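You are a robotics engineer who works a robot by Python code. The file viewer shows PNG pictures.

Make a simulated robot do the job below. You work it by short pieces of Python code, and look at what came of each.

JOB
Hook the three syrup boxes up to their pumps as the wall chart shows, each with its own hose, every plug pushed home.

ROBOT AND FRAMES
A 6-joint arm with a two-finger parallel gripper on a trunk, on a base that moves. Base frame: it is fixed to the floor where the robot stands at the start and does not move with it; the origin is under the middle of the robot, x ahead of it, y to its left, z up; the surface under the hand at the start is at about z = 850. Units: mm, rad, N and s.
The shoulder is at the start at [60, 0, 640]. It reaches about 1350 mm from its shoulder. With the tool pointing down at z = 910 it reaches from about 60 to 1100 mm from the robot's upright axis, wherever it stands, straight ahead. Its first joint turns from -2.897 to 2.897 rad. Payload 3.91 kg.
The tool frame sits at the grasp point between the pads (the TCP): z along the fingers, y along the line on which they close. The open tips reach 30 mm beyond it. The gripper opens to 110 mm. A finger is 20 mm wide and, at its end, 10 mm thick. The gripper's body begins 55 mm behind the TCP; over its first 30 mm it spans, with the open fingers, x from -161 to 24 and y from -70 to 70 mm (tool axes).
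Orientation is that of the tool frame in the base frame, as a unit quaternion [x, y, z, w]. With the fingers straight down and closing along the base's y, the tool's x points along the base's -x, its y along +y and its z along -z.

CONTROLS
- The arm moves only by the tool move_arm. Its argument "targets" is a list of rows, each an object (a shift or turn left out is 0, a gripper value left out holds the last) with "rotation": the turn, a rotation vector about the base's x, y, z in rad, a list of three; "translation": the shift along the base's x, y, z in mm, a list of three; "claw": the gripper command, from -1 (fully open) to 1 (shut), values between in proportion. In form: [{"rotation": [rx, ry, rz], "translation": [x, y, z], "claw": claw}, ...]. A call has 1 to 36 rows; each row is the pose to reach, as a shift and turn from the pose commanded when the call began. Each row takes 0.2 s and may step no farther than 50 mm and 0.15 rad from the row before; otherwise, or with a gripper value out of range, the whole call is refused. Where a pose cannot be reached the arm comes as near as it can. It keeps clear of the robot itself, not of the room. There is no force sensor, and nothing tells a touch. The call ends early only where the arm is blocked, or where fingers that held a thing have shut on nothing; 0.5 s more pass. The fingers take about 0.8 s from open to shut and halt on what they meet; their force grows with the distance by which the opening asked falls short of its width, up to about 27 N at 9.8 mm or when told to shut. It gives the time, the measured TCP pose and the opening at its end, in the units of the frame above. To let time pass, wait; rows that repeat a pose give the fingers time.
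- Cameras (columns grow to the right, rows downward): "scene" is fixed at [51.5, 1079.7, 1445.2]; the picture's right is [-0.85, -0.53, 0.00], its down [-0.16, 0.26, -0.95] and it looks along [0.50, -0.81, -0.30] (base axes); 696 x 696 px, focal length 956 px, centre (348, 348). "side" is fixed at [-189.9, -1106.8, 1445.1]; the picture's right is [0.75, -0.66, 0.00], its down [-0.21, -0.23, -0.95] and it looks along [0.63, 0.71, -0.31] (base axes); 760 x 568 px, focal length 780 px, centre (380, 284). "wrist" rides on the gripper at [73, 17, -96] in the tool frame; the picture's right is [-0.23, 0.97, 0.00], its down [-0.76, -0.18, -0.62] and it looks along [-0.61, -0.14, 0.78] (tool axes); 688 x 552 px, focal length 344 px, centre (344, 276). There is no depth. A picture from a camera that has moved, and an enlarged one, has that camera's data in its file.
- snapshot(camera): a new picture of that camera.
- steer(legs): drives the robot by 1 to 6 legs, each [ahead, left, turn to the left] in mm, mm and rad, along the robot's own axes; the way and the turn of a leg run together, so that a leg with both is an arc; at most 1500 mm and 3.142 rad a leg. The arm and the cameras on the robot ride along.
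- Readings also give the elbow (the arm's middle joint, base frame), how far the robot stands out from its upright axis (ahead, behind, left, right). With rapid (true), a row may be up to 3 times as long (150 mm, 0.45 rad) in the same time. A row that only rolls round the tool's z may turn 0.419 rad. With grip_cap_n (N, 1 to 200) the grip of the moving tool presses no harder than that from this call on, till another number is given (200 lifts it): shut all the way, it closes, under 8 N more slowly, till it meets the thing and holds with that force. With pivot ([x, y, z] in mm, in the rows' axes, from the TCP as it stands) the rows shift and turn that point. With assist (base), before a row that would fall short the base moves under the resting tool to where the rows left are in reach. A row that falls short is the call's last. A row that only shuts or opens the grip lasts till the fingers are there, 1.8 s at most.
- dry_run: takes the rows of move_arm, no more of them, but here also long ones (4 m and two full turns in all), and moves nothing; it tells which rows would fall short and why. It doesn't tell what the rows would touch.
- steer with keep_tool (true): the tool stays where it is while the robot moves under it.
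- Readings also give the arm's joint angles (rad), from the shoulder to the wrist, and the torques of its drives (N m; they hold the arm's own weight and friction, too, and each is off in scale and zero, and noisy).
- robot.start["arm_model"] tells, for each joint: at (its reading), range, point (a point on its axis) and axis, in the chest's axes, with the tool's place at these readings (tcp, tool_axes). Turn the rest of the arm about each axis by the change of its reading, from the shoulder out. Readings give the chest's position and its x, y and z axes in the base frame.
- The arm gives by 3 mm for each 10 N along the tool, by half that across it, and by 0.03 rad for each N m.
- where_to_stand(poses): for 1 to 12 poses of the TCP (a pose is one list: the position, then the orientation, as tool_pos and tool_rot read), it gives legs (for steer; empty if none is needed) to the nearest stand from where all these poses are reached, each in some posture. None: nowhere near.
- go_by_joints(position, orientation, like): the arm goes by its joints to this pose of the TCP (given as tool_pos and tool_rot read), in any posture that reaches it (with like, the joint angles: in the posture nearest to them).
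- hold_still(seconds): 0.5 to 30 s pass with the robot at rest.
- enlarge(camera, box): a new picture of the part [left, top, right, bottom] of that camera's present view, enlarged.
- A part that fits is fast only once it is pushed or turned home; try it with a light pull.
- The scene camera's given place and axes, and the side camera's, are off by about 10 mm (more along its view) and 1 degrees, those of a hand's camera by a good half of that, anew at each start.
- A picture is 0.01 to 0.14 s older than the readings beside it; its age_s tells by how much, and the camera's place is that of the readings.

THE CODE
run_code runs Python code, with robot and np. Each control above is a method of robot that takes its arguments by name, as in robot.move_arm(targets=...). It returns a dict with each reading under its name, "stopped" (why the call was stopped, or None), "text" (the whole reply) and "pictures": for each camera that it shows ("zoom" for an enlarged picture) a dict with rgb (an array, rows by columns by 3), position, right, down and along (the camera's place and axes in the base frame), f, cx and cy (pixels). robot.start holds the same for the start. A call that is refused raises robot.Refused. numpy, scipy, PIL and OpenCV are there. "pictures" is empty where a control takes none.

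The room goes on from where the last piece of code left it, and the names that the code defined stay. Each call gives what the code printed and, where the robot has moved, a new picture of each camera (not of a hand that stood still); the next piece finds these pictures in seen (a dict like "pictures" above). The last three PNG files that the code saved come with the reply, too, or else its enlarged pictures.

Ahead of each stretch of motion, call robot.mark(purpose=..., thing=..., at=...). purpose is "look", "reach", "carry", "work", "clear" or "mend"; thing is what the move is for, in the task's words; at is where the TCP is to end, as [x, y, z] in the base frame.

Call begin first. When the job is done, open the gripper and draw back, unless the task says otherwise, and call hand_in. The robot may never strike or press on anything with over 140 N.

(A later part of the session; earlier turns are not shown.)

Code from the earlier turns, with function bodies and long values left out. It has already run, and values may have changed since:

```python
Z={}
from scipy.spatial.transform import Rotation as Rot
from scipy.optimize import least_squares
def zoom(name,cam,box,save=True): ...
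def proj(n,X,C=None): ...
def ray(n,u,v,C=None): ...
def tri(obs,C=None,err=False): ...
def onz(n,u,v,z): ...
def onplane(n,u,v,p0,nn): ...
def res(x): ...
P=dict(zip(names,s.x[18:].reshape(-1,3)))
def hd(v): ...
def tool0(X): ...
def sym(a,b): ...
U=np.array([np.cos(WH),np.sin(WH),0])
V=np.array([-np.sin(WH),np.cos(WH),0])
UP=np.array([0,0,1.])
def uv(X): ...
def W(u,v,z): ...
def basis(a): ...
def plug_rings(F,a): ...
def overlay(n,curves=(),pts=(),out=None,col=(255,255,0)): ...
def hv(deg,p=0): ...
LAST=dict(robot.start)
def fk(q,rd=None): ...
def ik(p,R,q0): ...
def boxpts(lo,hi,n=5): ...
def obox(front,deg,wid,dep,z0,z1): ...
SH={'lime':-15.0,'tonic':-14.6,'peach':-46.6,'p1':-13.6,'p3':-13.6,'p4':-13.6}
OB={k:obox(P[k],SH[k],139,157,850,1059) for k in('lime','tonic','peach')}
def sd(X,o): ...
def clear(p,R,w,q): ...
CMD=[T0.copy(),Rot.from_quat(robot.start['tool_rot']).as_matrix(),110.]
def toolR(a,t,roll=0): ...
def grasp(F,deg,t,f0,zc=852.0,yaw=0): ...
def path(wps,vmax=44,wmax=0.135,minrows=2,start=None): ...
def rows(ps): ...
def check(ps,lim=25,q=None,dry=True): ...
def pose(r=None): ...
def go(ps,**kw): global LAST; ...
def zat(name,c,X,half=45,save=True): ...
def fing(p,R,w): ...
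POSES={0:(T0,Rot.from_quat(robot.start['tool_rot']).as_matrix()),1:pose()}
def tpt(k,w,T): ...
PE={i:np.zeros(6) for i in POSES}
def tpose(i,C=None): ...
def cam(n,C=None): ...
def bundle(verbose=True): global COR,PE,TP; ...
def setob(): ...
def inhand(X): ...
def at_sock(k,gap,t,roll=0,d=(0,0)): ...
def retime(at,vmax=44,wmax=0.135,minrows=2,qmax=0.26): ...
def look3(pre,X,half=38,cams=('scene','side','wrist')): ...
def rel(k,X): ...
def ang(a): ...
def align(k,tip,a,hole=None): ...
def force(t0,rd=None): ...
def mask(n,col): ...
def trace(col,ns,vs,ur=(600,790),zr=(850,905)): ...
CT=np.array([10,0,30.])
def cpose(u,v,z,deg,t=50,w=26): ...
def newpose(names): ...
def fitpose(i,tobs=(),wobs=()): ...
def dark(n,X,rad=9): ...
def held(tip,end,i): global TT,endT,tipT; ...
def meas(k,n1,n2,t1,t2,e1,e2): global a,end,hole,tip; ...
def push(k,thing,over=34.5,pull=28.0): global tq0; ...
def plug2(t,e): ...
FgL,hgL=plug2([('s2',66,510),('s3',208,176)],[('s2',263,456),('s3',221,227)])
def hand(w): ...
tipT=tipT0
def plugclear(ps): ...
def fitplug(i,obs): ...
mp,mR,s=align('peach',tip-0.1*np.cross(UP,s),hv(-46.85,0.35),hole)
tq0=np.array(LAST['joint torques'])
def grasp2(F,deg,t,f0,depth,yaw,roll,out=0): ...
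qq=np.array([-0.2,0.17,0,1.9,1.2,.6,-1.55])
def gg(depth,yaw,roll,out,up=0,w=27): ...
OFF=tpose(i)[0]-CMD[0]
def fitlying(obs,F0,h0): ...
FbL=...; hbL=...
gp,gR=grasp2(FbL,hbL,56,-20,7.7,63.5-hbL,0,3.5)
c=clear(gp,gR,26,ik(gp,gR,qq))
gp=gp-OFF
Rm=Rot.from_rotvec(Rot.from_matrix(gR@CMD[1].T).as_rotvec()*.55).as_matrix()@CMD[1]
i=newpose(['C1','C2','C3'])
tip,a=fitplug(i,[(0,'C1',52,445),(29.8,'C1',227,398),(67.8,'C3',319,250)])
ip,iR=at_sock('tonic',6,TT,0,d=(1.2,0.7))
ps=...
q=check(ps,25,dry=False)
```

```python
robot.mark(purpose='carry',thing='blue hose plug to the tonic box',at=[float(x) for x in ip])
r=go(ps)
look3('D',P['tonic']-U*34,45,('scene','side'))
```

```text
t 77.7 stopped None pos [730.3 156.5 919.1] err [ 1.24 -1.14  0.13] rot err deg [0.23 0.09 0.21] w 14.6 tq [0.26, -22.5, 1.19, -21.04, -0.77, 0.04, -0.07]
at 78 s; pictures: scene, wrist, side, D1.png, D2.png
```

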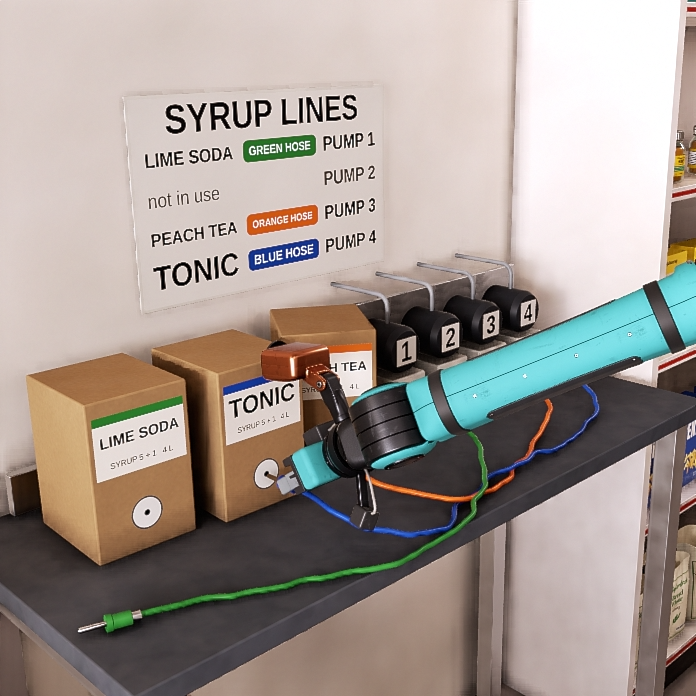

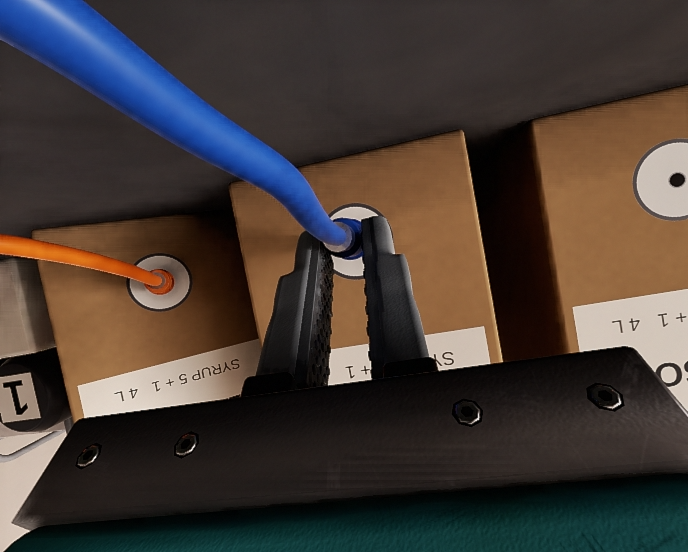

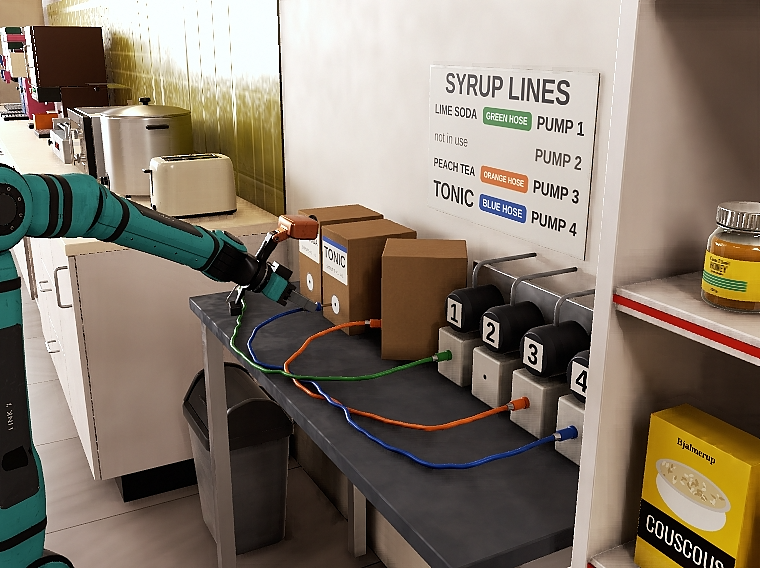

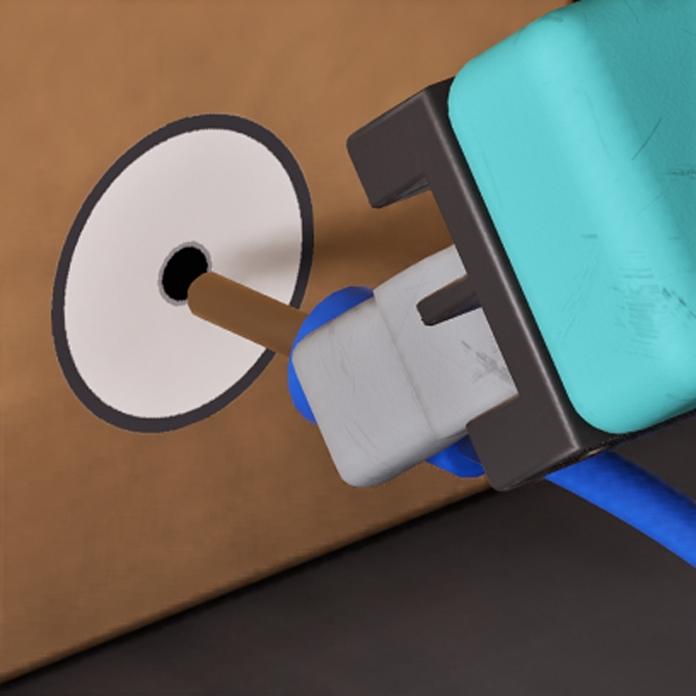

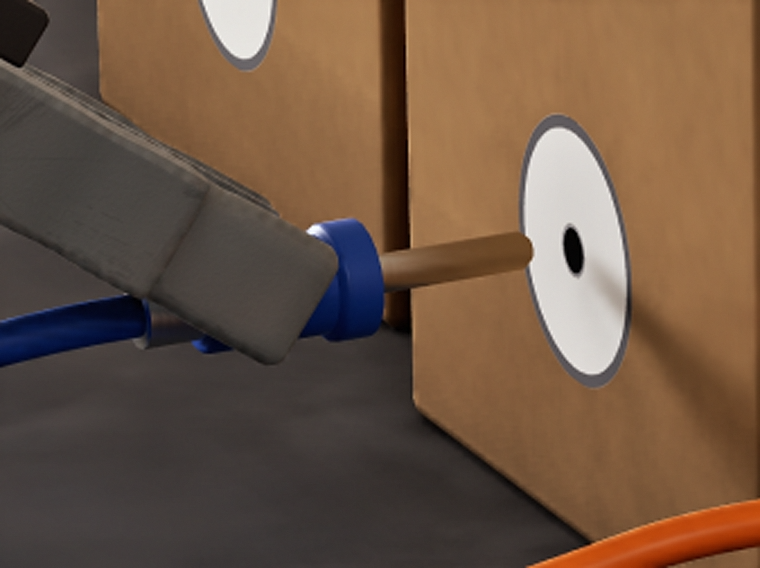

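```python
hole,e0=tri([('D1',185,273.5),('D2',573.5,250.5)],err=True);tip,e1=tri([('D1',199,290),('D2',528,251)],err=True)
s=hv(SH['tonic']);l=np.cross(UP,s);end=onplane('D2',137,316,tip,l);a=(tip-end)/np.linalg.norm(tip-end)
print(rel('tonic',hole),e0,rel('tonic',tip),e1,rel('tonic',end),ang(a))
i=newpose(['D1','D2','D3']);zat('D3','wrist',P['tonic'],55,False)
for n in('D1','D2','D3'): overlay(n,plug_rings(tip-29.5*a,a)+[np.array([hole,hole-80*s])])
```

```text
[-0.02 -0.05 -0.12] [0.05, 0.05] [-6.66  2.59  0.26] [0.19, 0.19] [-73.78   2.59  -0.18] (np.float64(-14.6), np.float64(0.38))
at 78 s; pictures: ov_D1.png, ov_D2.png, ov_D3.png
```

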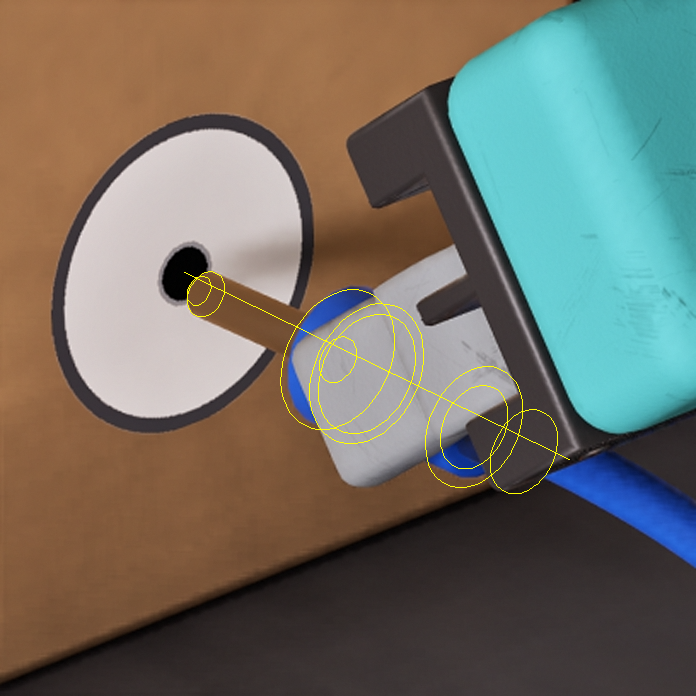

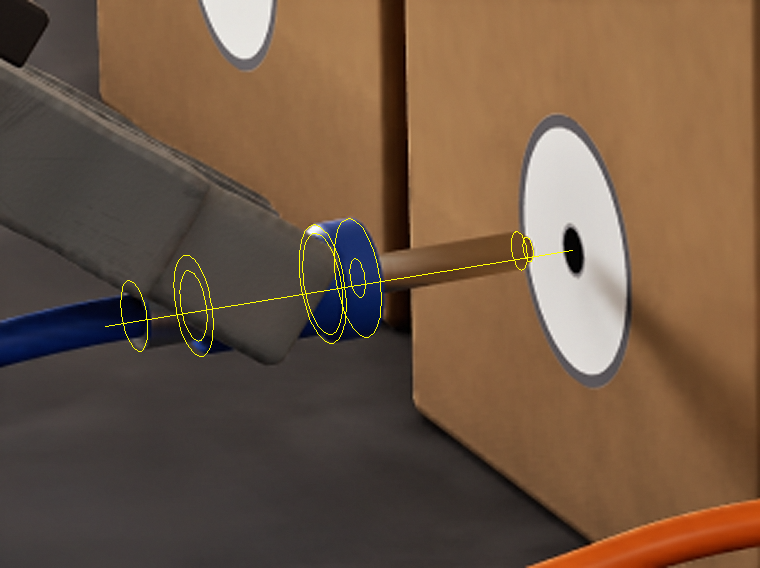

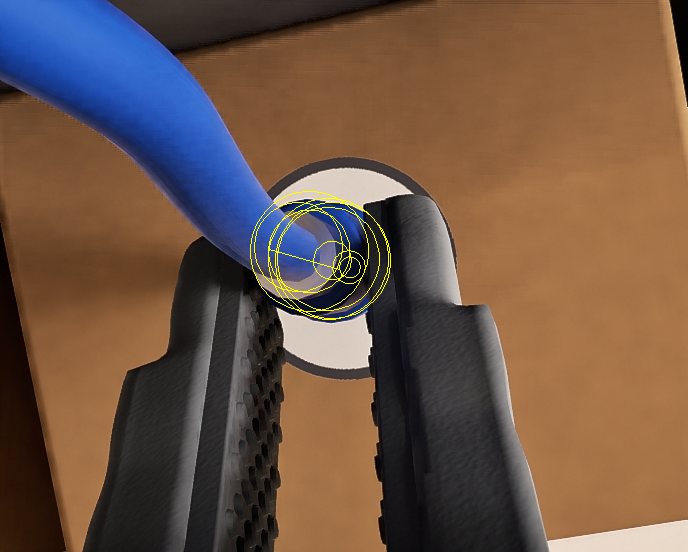

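```python
def push(k,thing,over=34.5,pull=28.0):
    global tq0
    tq0=np.array(LAST['joint torques'])
    robot.mark(purpose='work',thing=thing+', pushed home',at=[float(x) for x in mp+s*30])
    go([(mp+s*d,mR,0) for d in(-4.5,-1.5,2,8,15,21,26,30.5,over)]);f=force(tq0);dep=(pose()[0]-mp)@s;print('push',f,'depth',dep)
    if dep>27 and not LAST['stopped']:
        robot.mark(purpose='work',thing=thing+', light pull',at=[float(x) for x in mp+s*pull])
        go([(mp+s*d,mR,0) for d in(30.5,pull)]);print('pull',force(tq0),'depth',(pose()[0]-mp)@s)
mp,mR,s=align('tonic',tip-0.1*l,hv(-13.6,0.1),hole)
check([(mp+s*30,mR,0)],25,dry=False)
push('tonic','blue hose plug in the tonic box')
look3('E',P['tonic']-U*18,42,('scene','side'))
for n in('E1','E2'): overlay(n,plug_rings(hole,s),out=n)
zat('E3','scene',FgL,60)
```

```text
1 rows; close: {('finger', 'tonic'): (8.5, 0), ('copper', 'tonic'): (9.4, 0)}
 q end [-0.34  0.03  0.    1.99 -1.11  0.55  1.43] min [-0.34  0.03  0.    1.99 -1.11  0.55  1.43] max [-0.34  0.03  0.    1.99 -1.11  0.55  1.43] step 
t 79.9 stopped None pos [763.3 147.9 919.1] err [-5.26  1.93  0.39] rot err deg [0.25 0.6  0.29] w 14.8 tq [6.43, -22.8, 1.3, -27.85, -2.38, -0.54, 0.12]
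push [16.11 -0.68  4.31] depth 28.924798918138258
t 80.4 stopped None pos [763.1 147.8 918.6] err [ 0.83  0.19 -0.11] rot err deg [0.17 0.04 0.28] w 14.8 tq [1.52, -25.49, 0.97, -21.48, -0.53, 0.35, -0.15]
pull [-3.23 -1.58  2.19] depth 28.75646401986624
at 80 s; pictures: scene, wrist, side, E1.png, E2.png, E3.png
```

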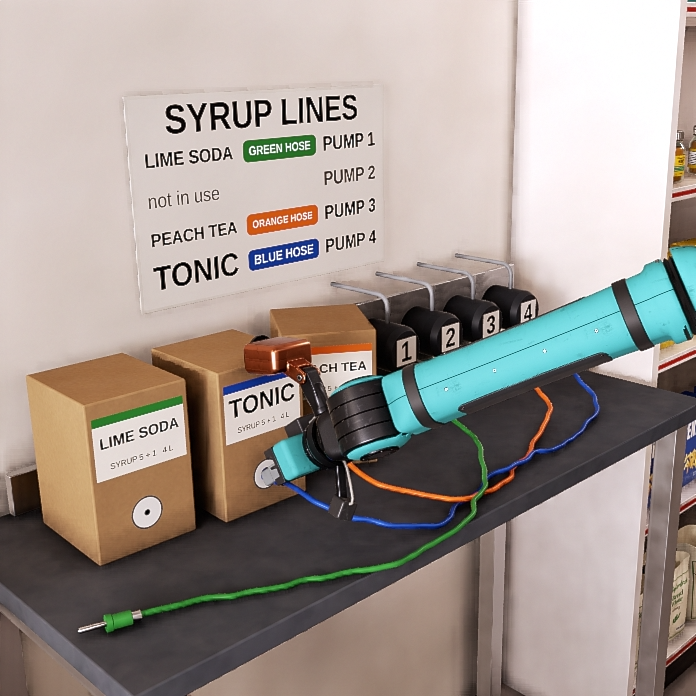

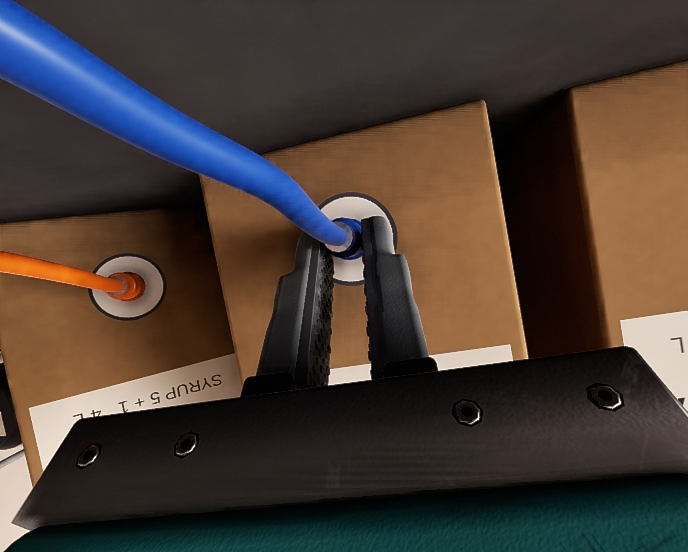

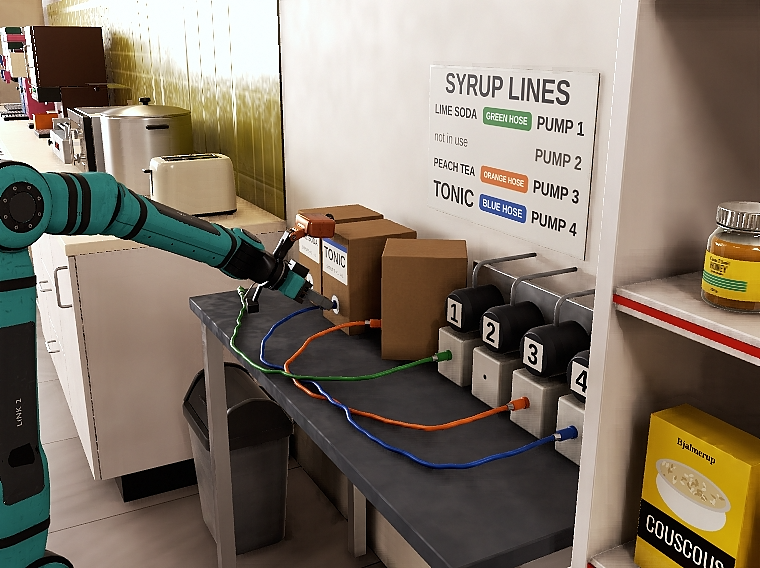

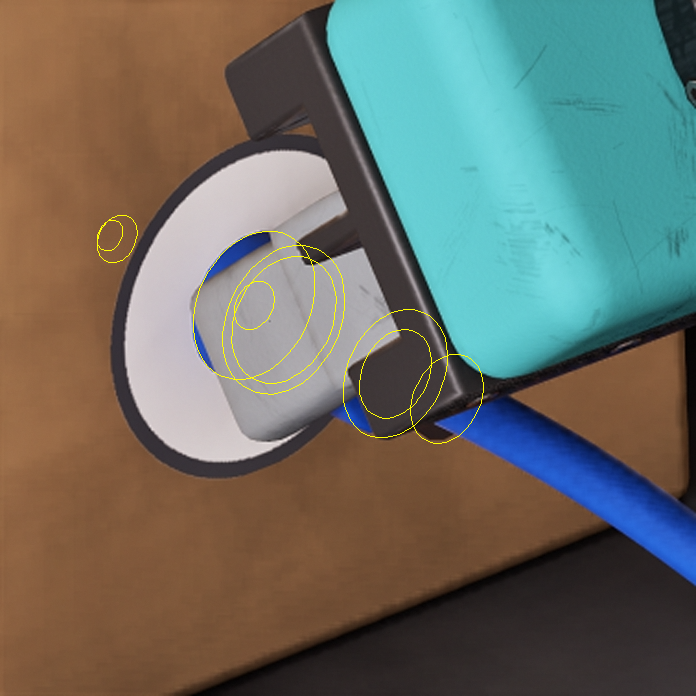

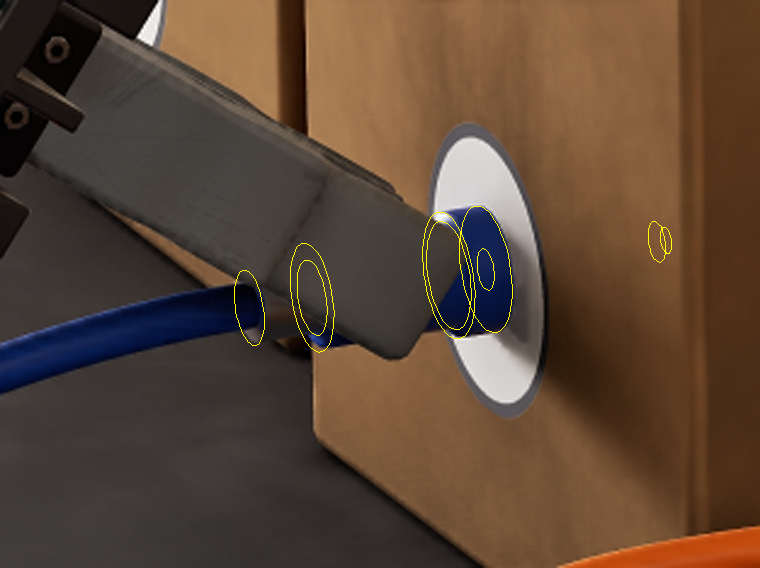

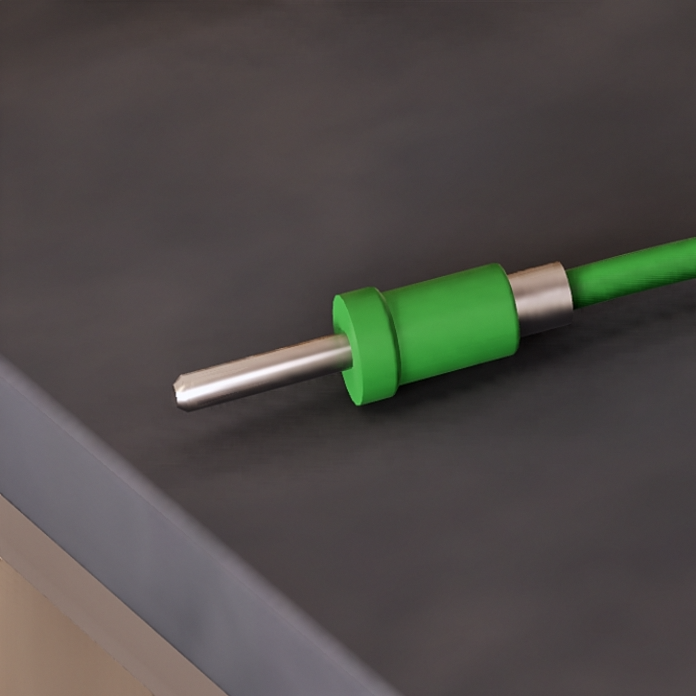

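```python
FgL,hgL=plug2([('E3',177,394),('s3',208,176)],[('E3',562,294),('s3',221,227)])
gp,gR=grasp(FgL,hgL,56,-20,zc=FgL[2]-7.7)
hov=(gp+UP*28+V*1.5,gR,32)
rel0=(CMD[0].copy(),CMD[1].copy(),26)
ps=[rel0]+path([(CMD[0]+UP*45-U*80,toolR(hv(-14),48),26),(W(600,440,975),toolR(hv(22),30),32),(hov[0]+UP*45-U*10-V*25,toolR(hv(58),48),32),hov],start=rel0)
q=check(ps,25,dry=False);q=check([(gp,gR,30)],35,q,False)
cl=[round(min(v for k,v in clear(p,R,w,ik(p,R,qq)).items() if k[0] in('body','copper'))) for p,R,w in ps];print(cl);assert min(cl)>8
robot.mark(purpose='clear',thing='blue hose plug in the tonic box',at=[float(x) for x in CMD[0]])
go(ps[:1])
robot.mark(purpose='reach',thing='green hose plug, box end',at=[float(x) for x in gp])
go(ps[1:])
look3('F',FgL+UP*25-hv(hgL)*20,65)
```

```text
tip [644.98 663.2  860.21] [0.0, 0.0] end [628.19 598.44 858.65] [0.71, 0.71] (np.float64(61.87), np.float64(1.33)) 66.9
15 rows; close: {('finger', 'tonic'): (10.4, 0), ('copper', 'tonic'): (11.3, 0)}
 q end [-0.44  0.19  0.    1.82  1.15  0.58 -1.48] min [-0.44 -0.06  0.    1.81 -1.11  0.53 -1.48] max [-0.34  0.19  0.    2.    1.15  0.58  1.43] step [0.02 0.04 0.   0.02 0.19 0.02 0.24]
1 rows; close: {('finger', 'table'): (2.2, 0), ('cam', 'table'): (10.1, 0)}
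 q end [-0.43  0.21  0.    1.86  1.22  0.56 -1.57] min [-0.43  0.21  0.    1.86  1.22  0.56 -1.57] max [-0.43  0.21  0.    1.86  1.22  0.56 -1.57] step 
[11, 25, 43, 53, 59, 63, 77, 82, 86, 90, 93, 97, 90, 76, 67]
t 81.0 stopped None pos [763.7 147.6 918.5] err [ 1.43 -0.01 -0.21] rot err deg [ 0.06 -0.04  0.23] w 25.7 tq [0.39, -25.09, 1.38, -21.92, -0.62, -0.02, -0.08]
t 84.4 stopped None pos [749.8 433.6 905.2] err [-1.1  -0.41  0.3 ] rot err deg [-0.04  0.1  -0.11] w 31.7 tq [0.68, -34.48, 1.03, -20.98, 0.7, 0.04, -0.05]
at 84 s; pictures: scene, wrist, side, F1.png, F2.png, F3.png
```

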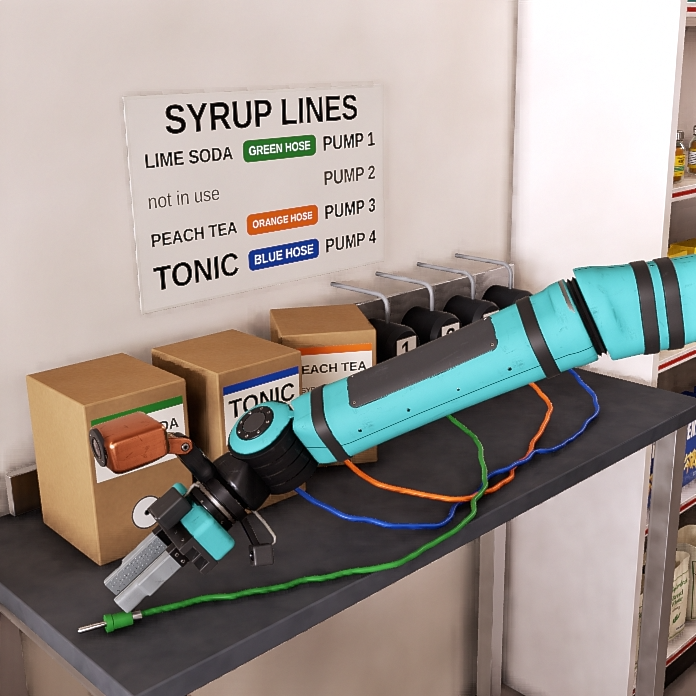

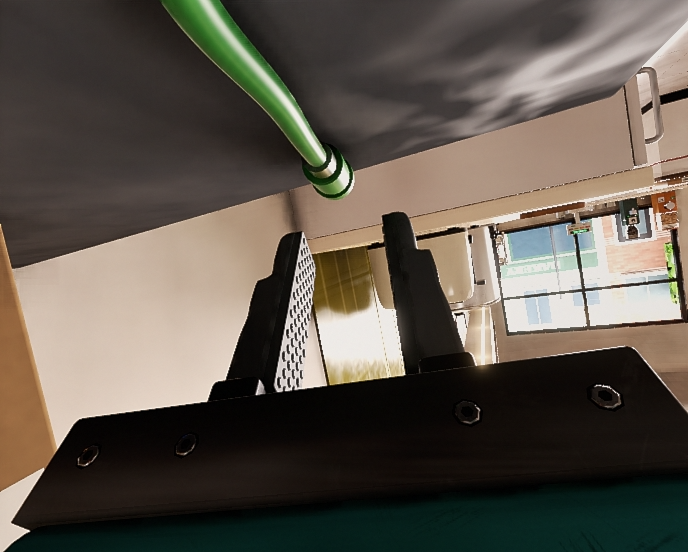

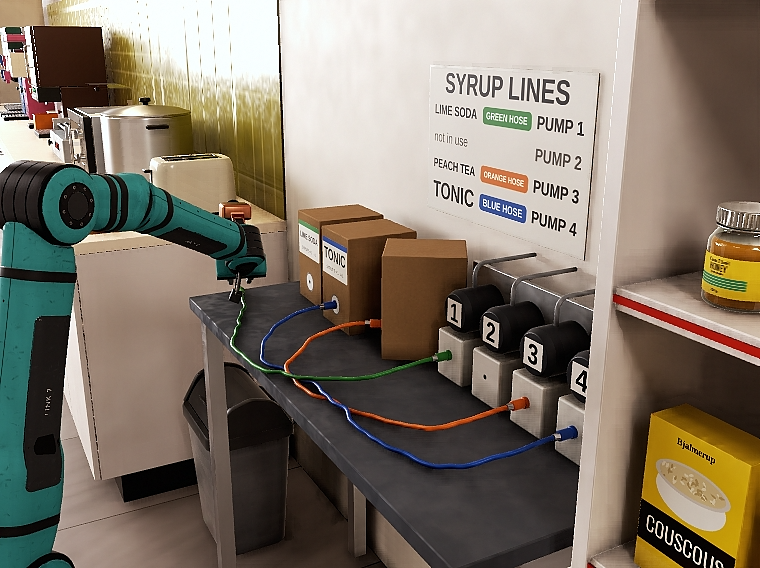

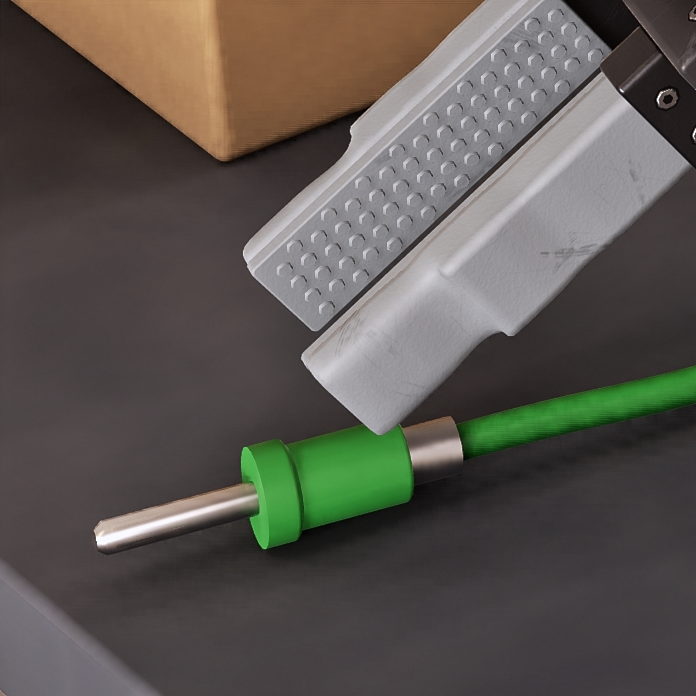

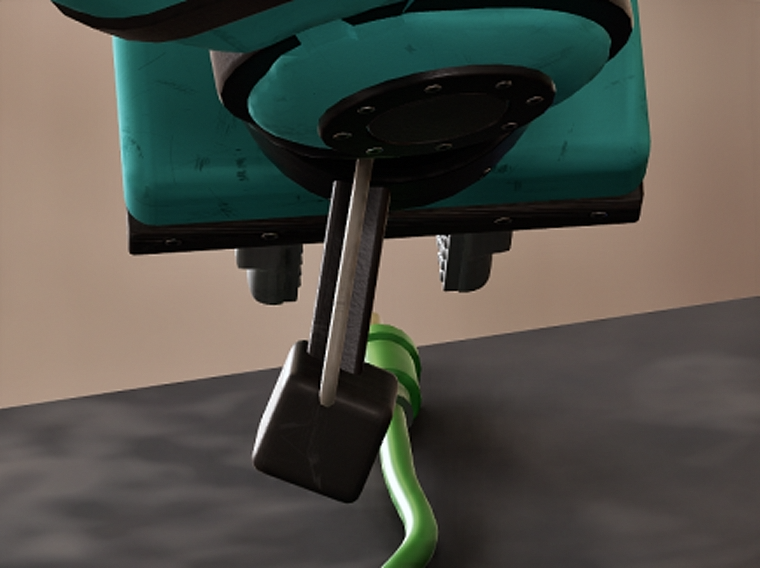

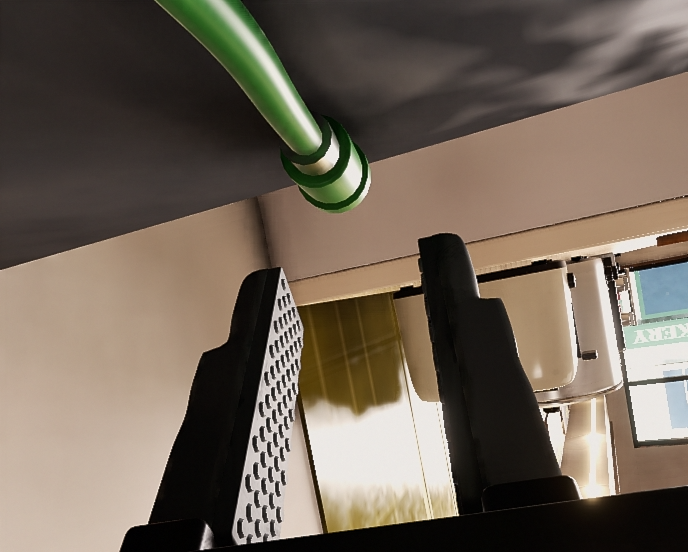

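```python
i=newpose(['F1','F2','F3'])
fitpose(i,[(('f',1,-1),'F1',314,333),(('f',-1,-1),'F1',251,274),(('f',-1,1),'F1',301,356),(('c',-1,1),'F1',668,99),(('so',0,1),'F2',171,242),(('si',0,1),'F2',269,236),(('si',0,-1),'F2',503,222),(('so',0,-1),'F2',599,215)],[(FgL-38*hv(hgL,1.3),'F3',306,139)])
OFF=tpose(i)[0]-CMD[0]
gp,gR=grasp(FgL,hgL,56,-20,zc=FgL[2]-7.9);gp=gp-OFF;print(uv(gp-CMD[0]))
assert np.linalg.norm(OFF)<4
go([(gp+UP*19,gR,32),(gp+UP*6,gR,32),(gp,gR,32),(gp,gR,0)])
look3('G',FgL+UP*8-hv(hgL)*8,50,('scene','wrist'))
```

```text
true-CMD uv [-1.11  0.82  0.62] [-0.06  0.09 -0.11] res [ 1.58 -0.23  0.03 -0.8  -0.53  0.32 -0.72  0.33  1.77  0.98  0.95  0.63 -0.25 -0.49 -0.85 -0.01 -1.42 -0.37]
[  1.11  -2.32 -28.82]
t 85.9 stopped None pos [751.6 432.3 877.5] err [0.16 0.8  1.42] rot err deg [-0.11  0.12 -0.29] w 14.5 tq [0.02, -34.48, 1.27, -20.47, 0.51, -0.01, -0.06]
at 86 s; pictures: scene, wrist, side, G1.png, G3.png
```

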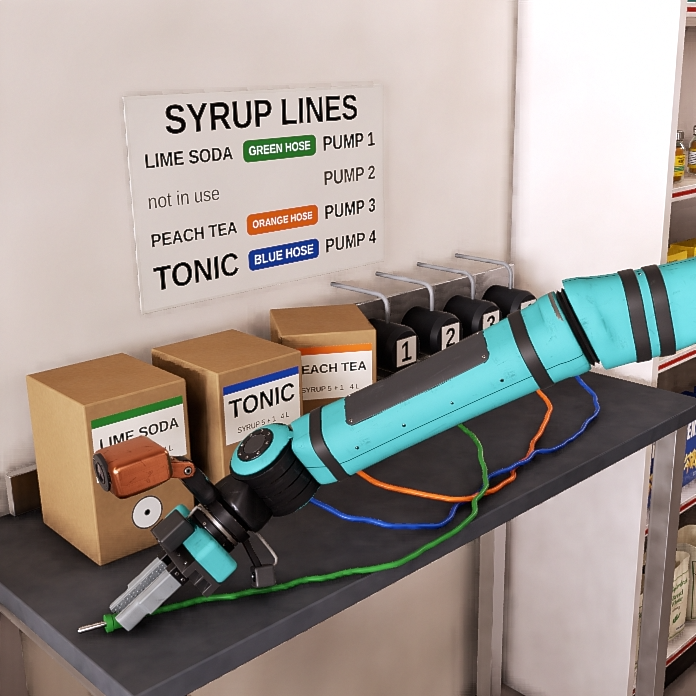

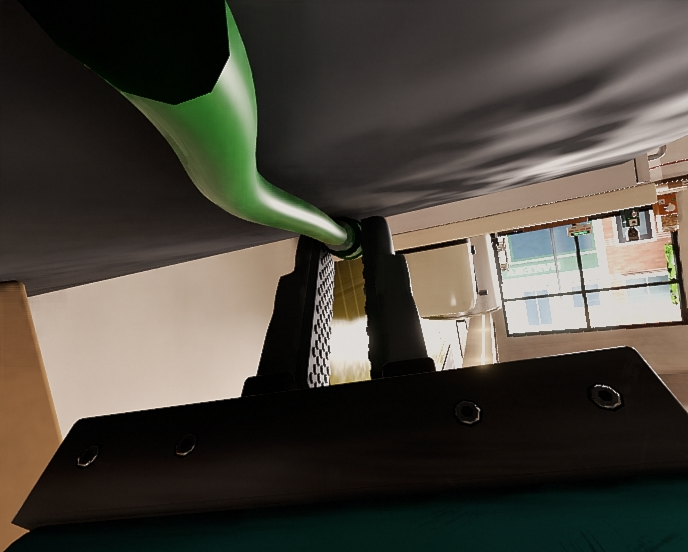

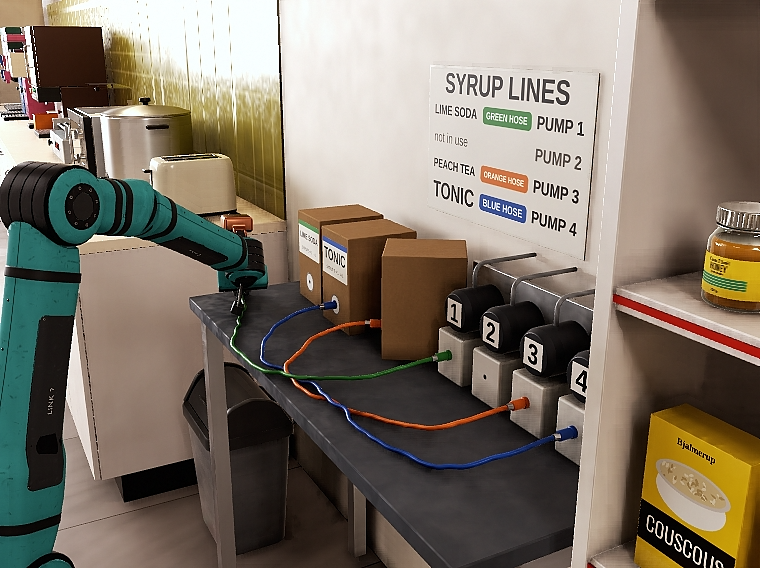

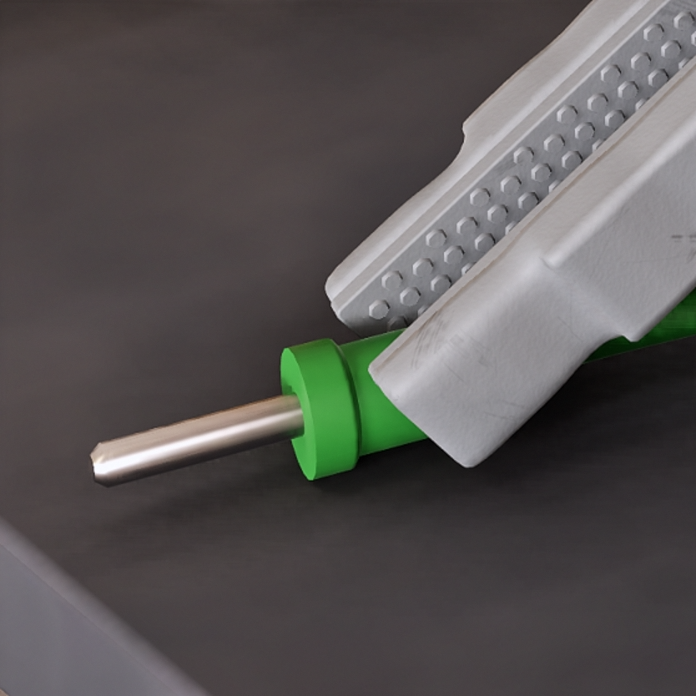

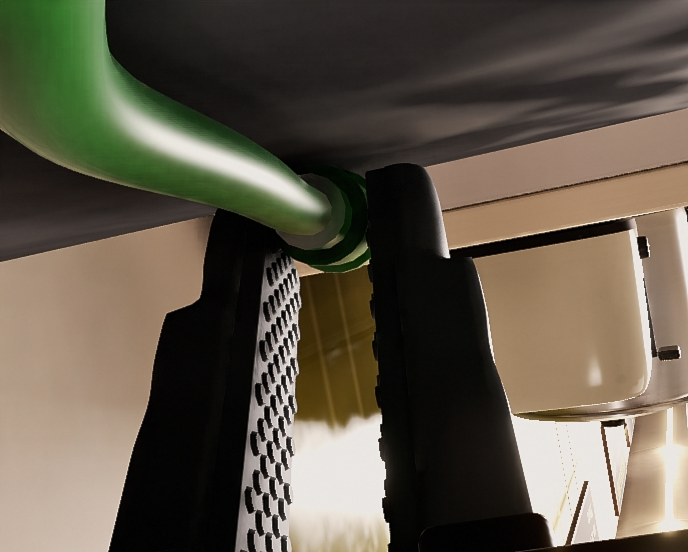

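```python
i=newpose(['G1','G3']);PE[i][:3]=CMD[0]+OFF-POSES[i][0]
held(FgL+29.8*hv(hgL,1.3),FgL-38*hv(hgL,1.3),i)
ip,iR=at_sock('lime',6,TT,0,d=(-1,0))
ps=path([(CMD[0]+UP*55+U*35,toolR(hv(55),48),0),(W(680,565,935),toolR(hv(15),36),0),(ip-U*14+V*18+UP*6,toolR(hv(-12),48),0),(ip,iR,0)])
q=check(ps,25,dry=False);plugclear(ps);check([(*at_sock('lime',-30,TT),0)],25,q,False)
cl=[round(min(v for k,v in clear(p,R,15,ik(p,R,qq)).items() if k[0] in('body','copper'))) for p,R,w in ps];print(cl);assert min(cl)>12
assert min(float(sd(p+R@tipT,OB['lime'])) for p,R,w in ps)>5.5
robot.mark(purpose='carry',thing='green hose plug to the lime soda box',at=[float(x) for x in ip])
r=go(ps)
look3('H',P['lime']-U*34,45,('scene','side'));zat('H3','wrist',P['lime'],55)
```

```text
in hand [-25.02   0.13  66.46] [14.21 -0.   11.17] 67.79999999999994
tilt 54.638671296561014
14 rows; close: {('finger', 'table'): (10.8, 0), ('cam', 'table'): (23.4, 0)}
 q end [-0.58  0.18  0.    1.8  -1.1   0.75  1.53] min [-0.58  0.17  0.    1.74 -1.1   0.43 -1.45] max [-0.43  0.2   0.    1.83  1.13  0.75  1.53] step [0.02 0.01 0.   0.03 0.2  0.06 0.26]
pin clear [15, 26, 32, 37, 39, 41, 42, 43, 33, 25, 19, 13, 8, 3]
[[636. 645. 652. 657. 661. 664. 667. 670. 672. 675. 678. 682. 686. 690.]
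 [596. 593. 588. 583. 578. 572. 566. 559. 551. 541. 530. 518. 507. 501.]
 [868. 882. 891. 898. 902. 905. 907. 908. 909. 908. 907. 904. 901. 899.]]
1 rows; close: {('finger', 'lime'): (8.4, 0), ('copper', 'lime'): (9.0, 0)}
 q end [-0.54  0.22  0.    1.75 -1.08  0.72  1.49] min [-0.54  0.22  0.    1.75 -1.08  0.72  1.49] max [-0.54  0.22  0.    1.75 -1.08  0.72  1.49] step 
[50, 66, 74, 63, 52, 42, 34, 29, 27, 28, 31, 37, 42, 45]
t 89.4 stopped None pos [788.4 324.  917.8] err [ 0.39 -0.52  0.37] rot err deg [-0.06  0.02  0.35] w 14.5 tq [0.44, -35.44, 1.02, -22.0, -0.9, 0.01, -0.1]
at 89 s; pictures: scene, wrist, side, H1.png, H2.png, H3.png
```

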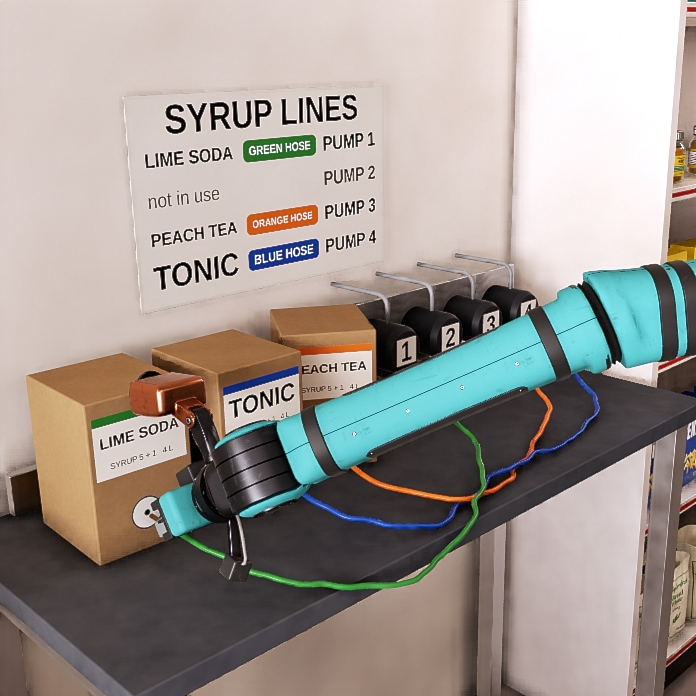

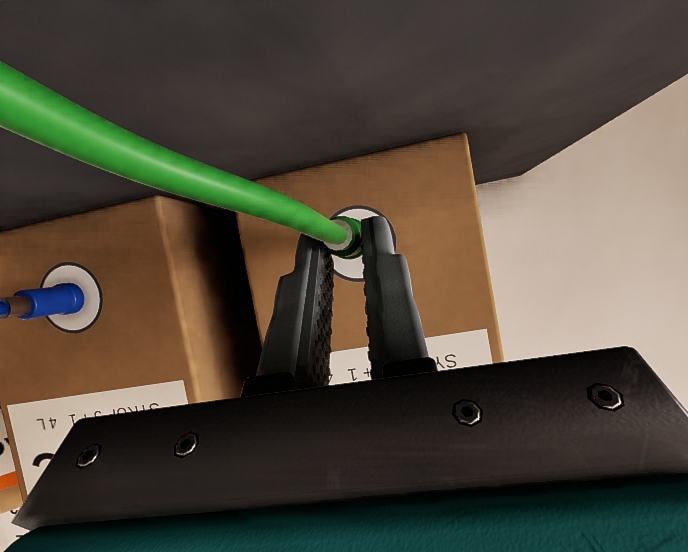

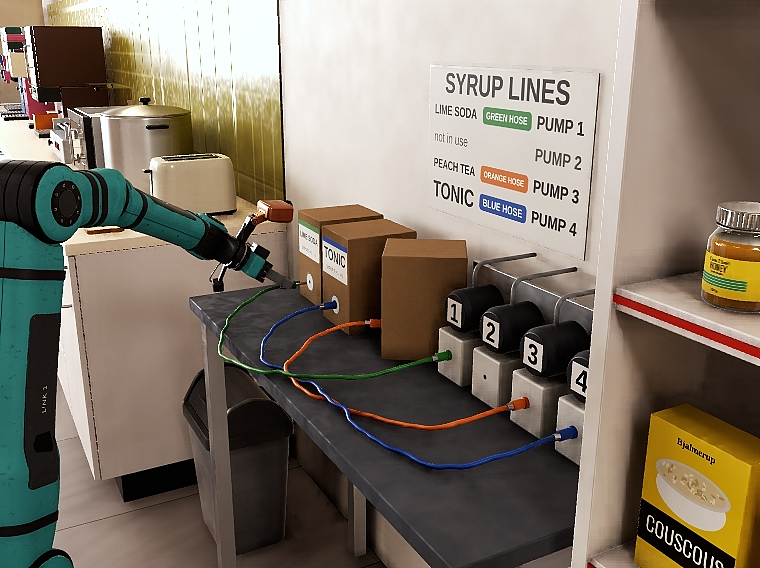

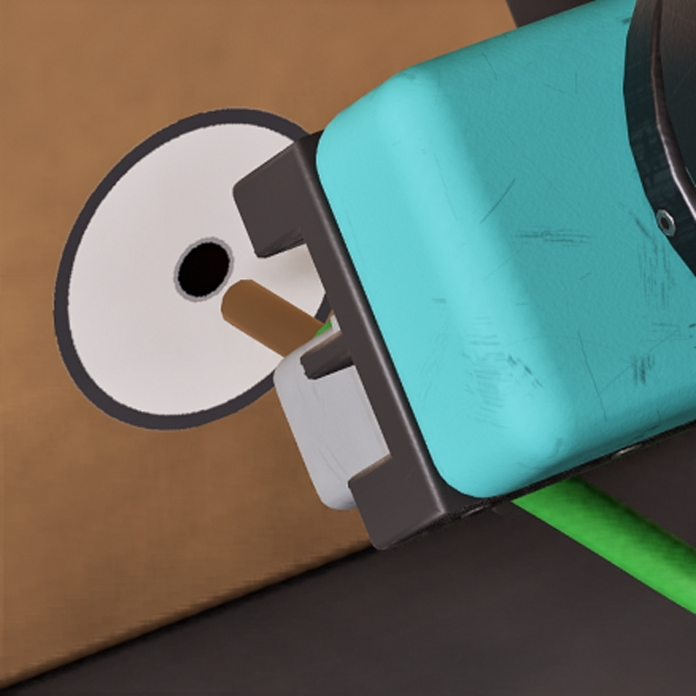

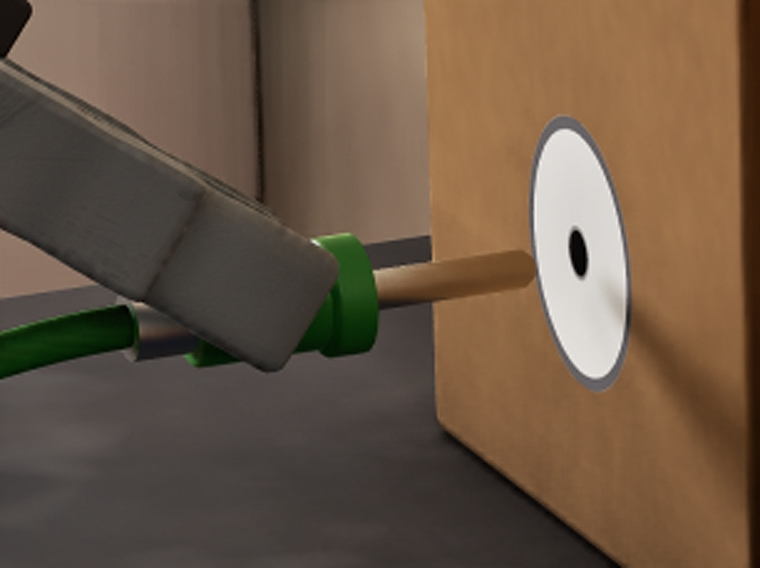

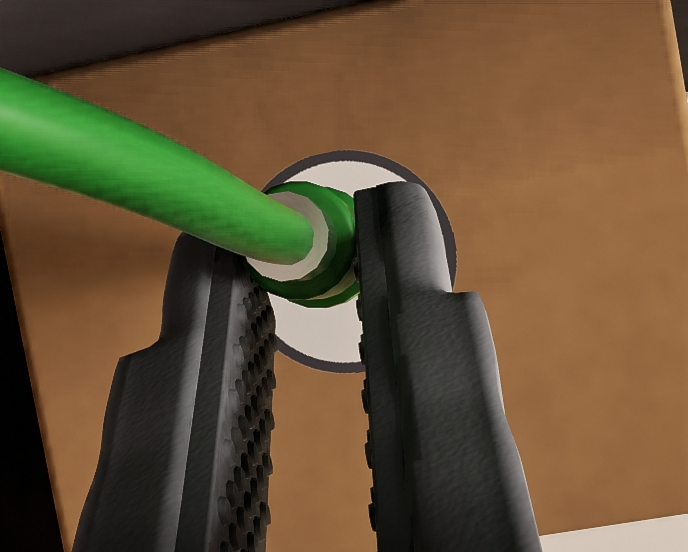

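```python
hole,e0=tri([('H1',203.5,269),('H2',578.5,253)],err=True);tip,e1=tri([('H1',236,298),('H2',529,268)],err=True)
s=hv(SH['lime']);l=np.cross(UP,s)
i=newpose(['H1','H2','H3']);fitpose(i,[],[(hole,'H3',345.5,261.5)])
end,e2=tri([('H2',125,328),('H3',285,238)],err=True);a=(tip-end)/np.linalg.norm(tip-end)
print(rel('lime',hole),e0,rel('lime',tip),e1,rel('lime',end),e2,ang(a))
for n in('H1','H2','H3'): overlay(n,plug_rings(tip-29.5*a,a)+[np.array([hole,hole-80*s])])
```

```text
true-CMD uv [ 0.14 -0.78  0.96] [-0.04 -0.04  0.09] res [-0.45  0.88]
[ 0.09 -0.05 -0.23] [0.02, 0.02] [-8.25  0.09 -1.47] [0.1, 0.1] [-75.96  -0.41  -1.64] [0.04, 0.04] (np.float64(-14.58), np.float64(0.15))
at 89 s; pictures: ov_H1.png, ov_H2.png, ov_H3.png
```

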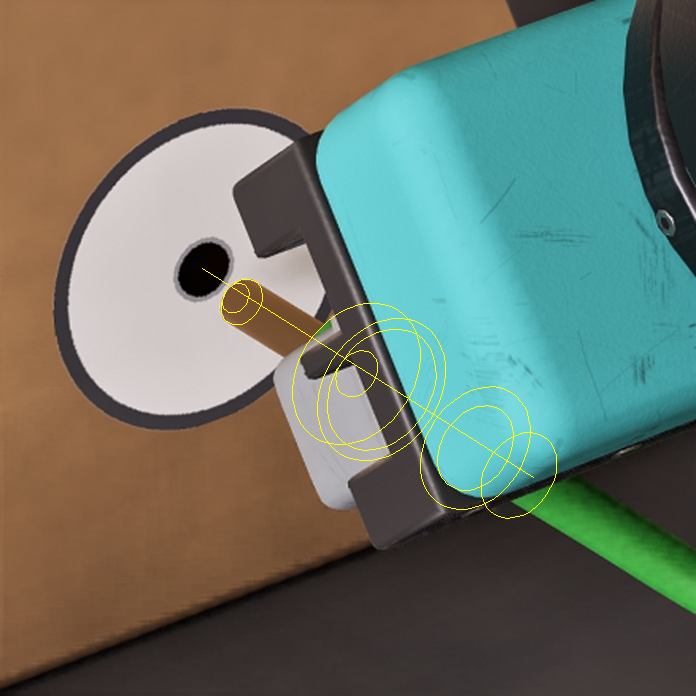

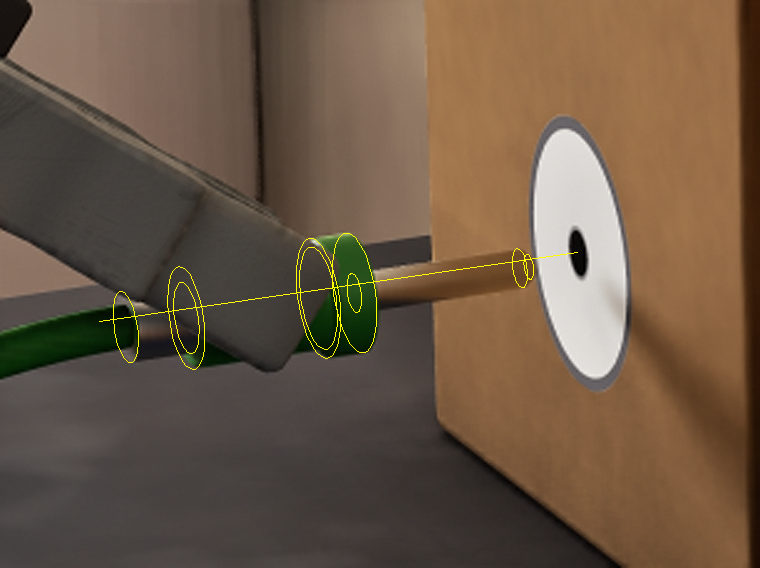

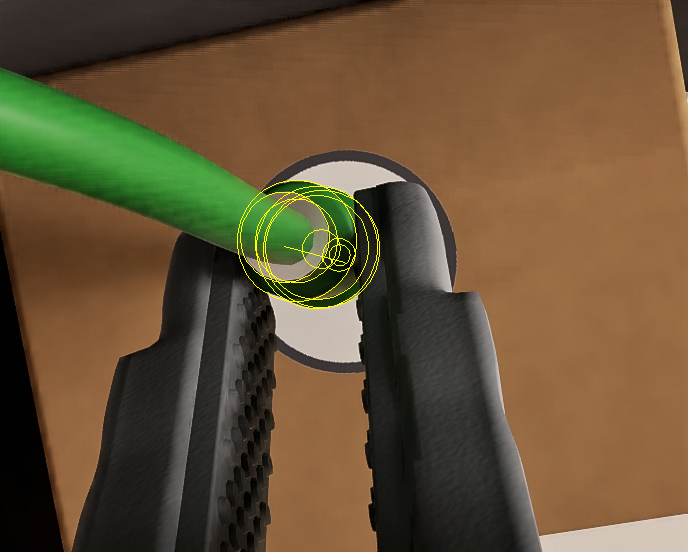

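```python
mp,mR,s=align('lime',tip,hv(-14.6,0.1),hole)
check([(mp+s*30,mR,0)],25,dry=False)
push('lime','green hose plug in the lime soda box',pull=27.7)
look3('I',P['lime']-U*18,42,('side',));overlay('I2',plug_rings(hole,s),out='I2')
```

```text
1 rows; close: {('finger', 'lime'): (6.0, 0), ('copper', 'lime'): (6.6, 0)}
 q end [-0.54  0.23  0.    1.74 -1.07  0.73  1.48] min [-0.54  0.23  0.    1.74 -1.07  0.73  1.48] max [-0.54  0.23  0.    1.74 -1.07  0.73  1.48] step 
t 91.5 stopped None pos [824.7 316.  920.2] err [-4.81  2.26  1.41] rot err deg [0.05 0.52 0.13] w 14.6 tq [9.33, -35.2, 0.72, -25.6, -2.6, -0.02, -0.08]
push [14.96 -1.73  1.9 ] depth 29.272447806707845
t 92.2 stopped None pos [824.6 316.  919.9] err [1.66 0.5  1.11] rot err deg [0.07 0.26 0.03] w 14.5 tq [2.26, -38.41, 1.07, -21.46, -1.21, 0.65, -0.02]
pull [-1.24 -3.11  1.73] depth 29.175855224078916
at 92 s; pictures: scene, wrist, side, I2.png
```

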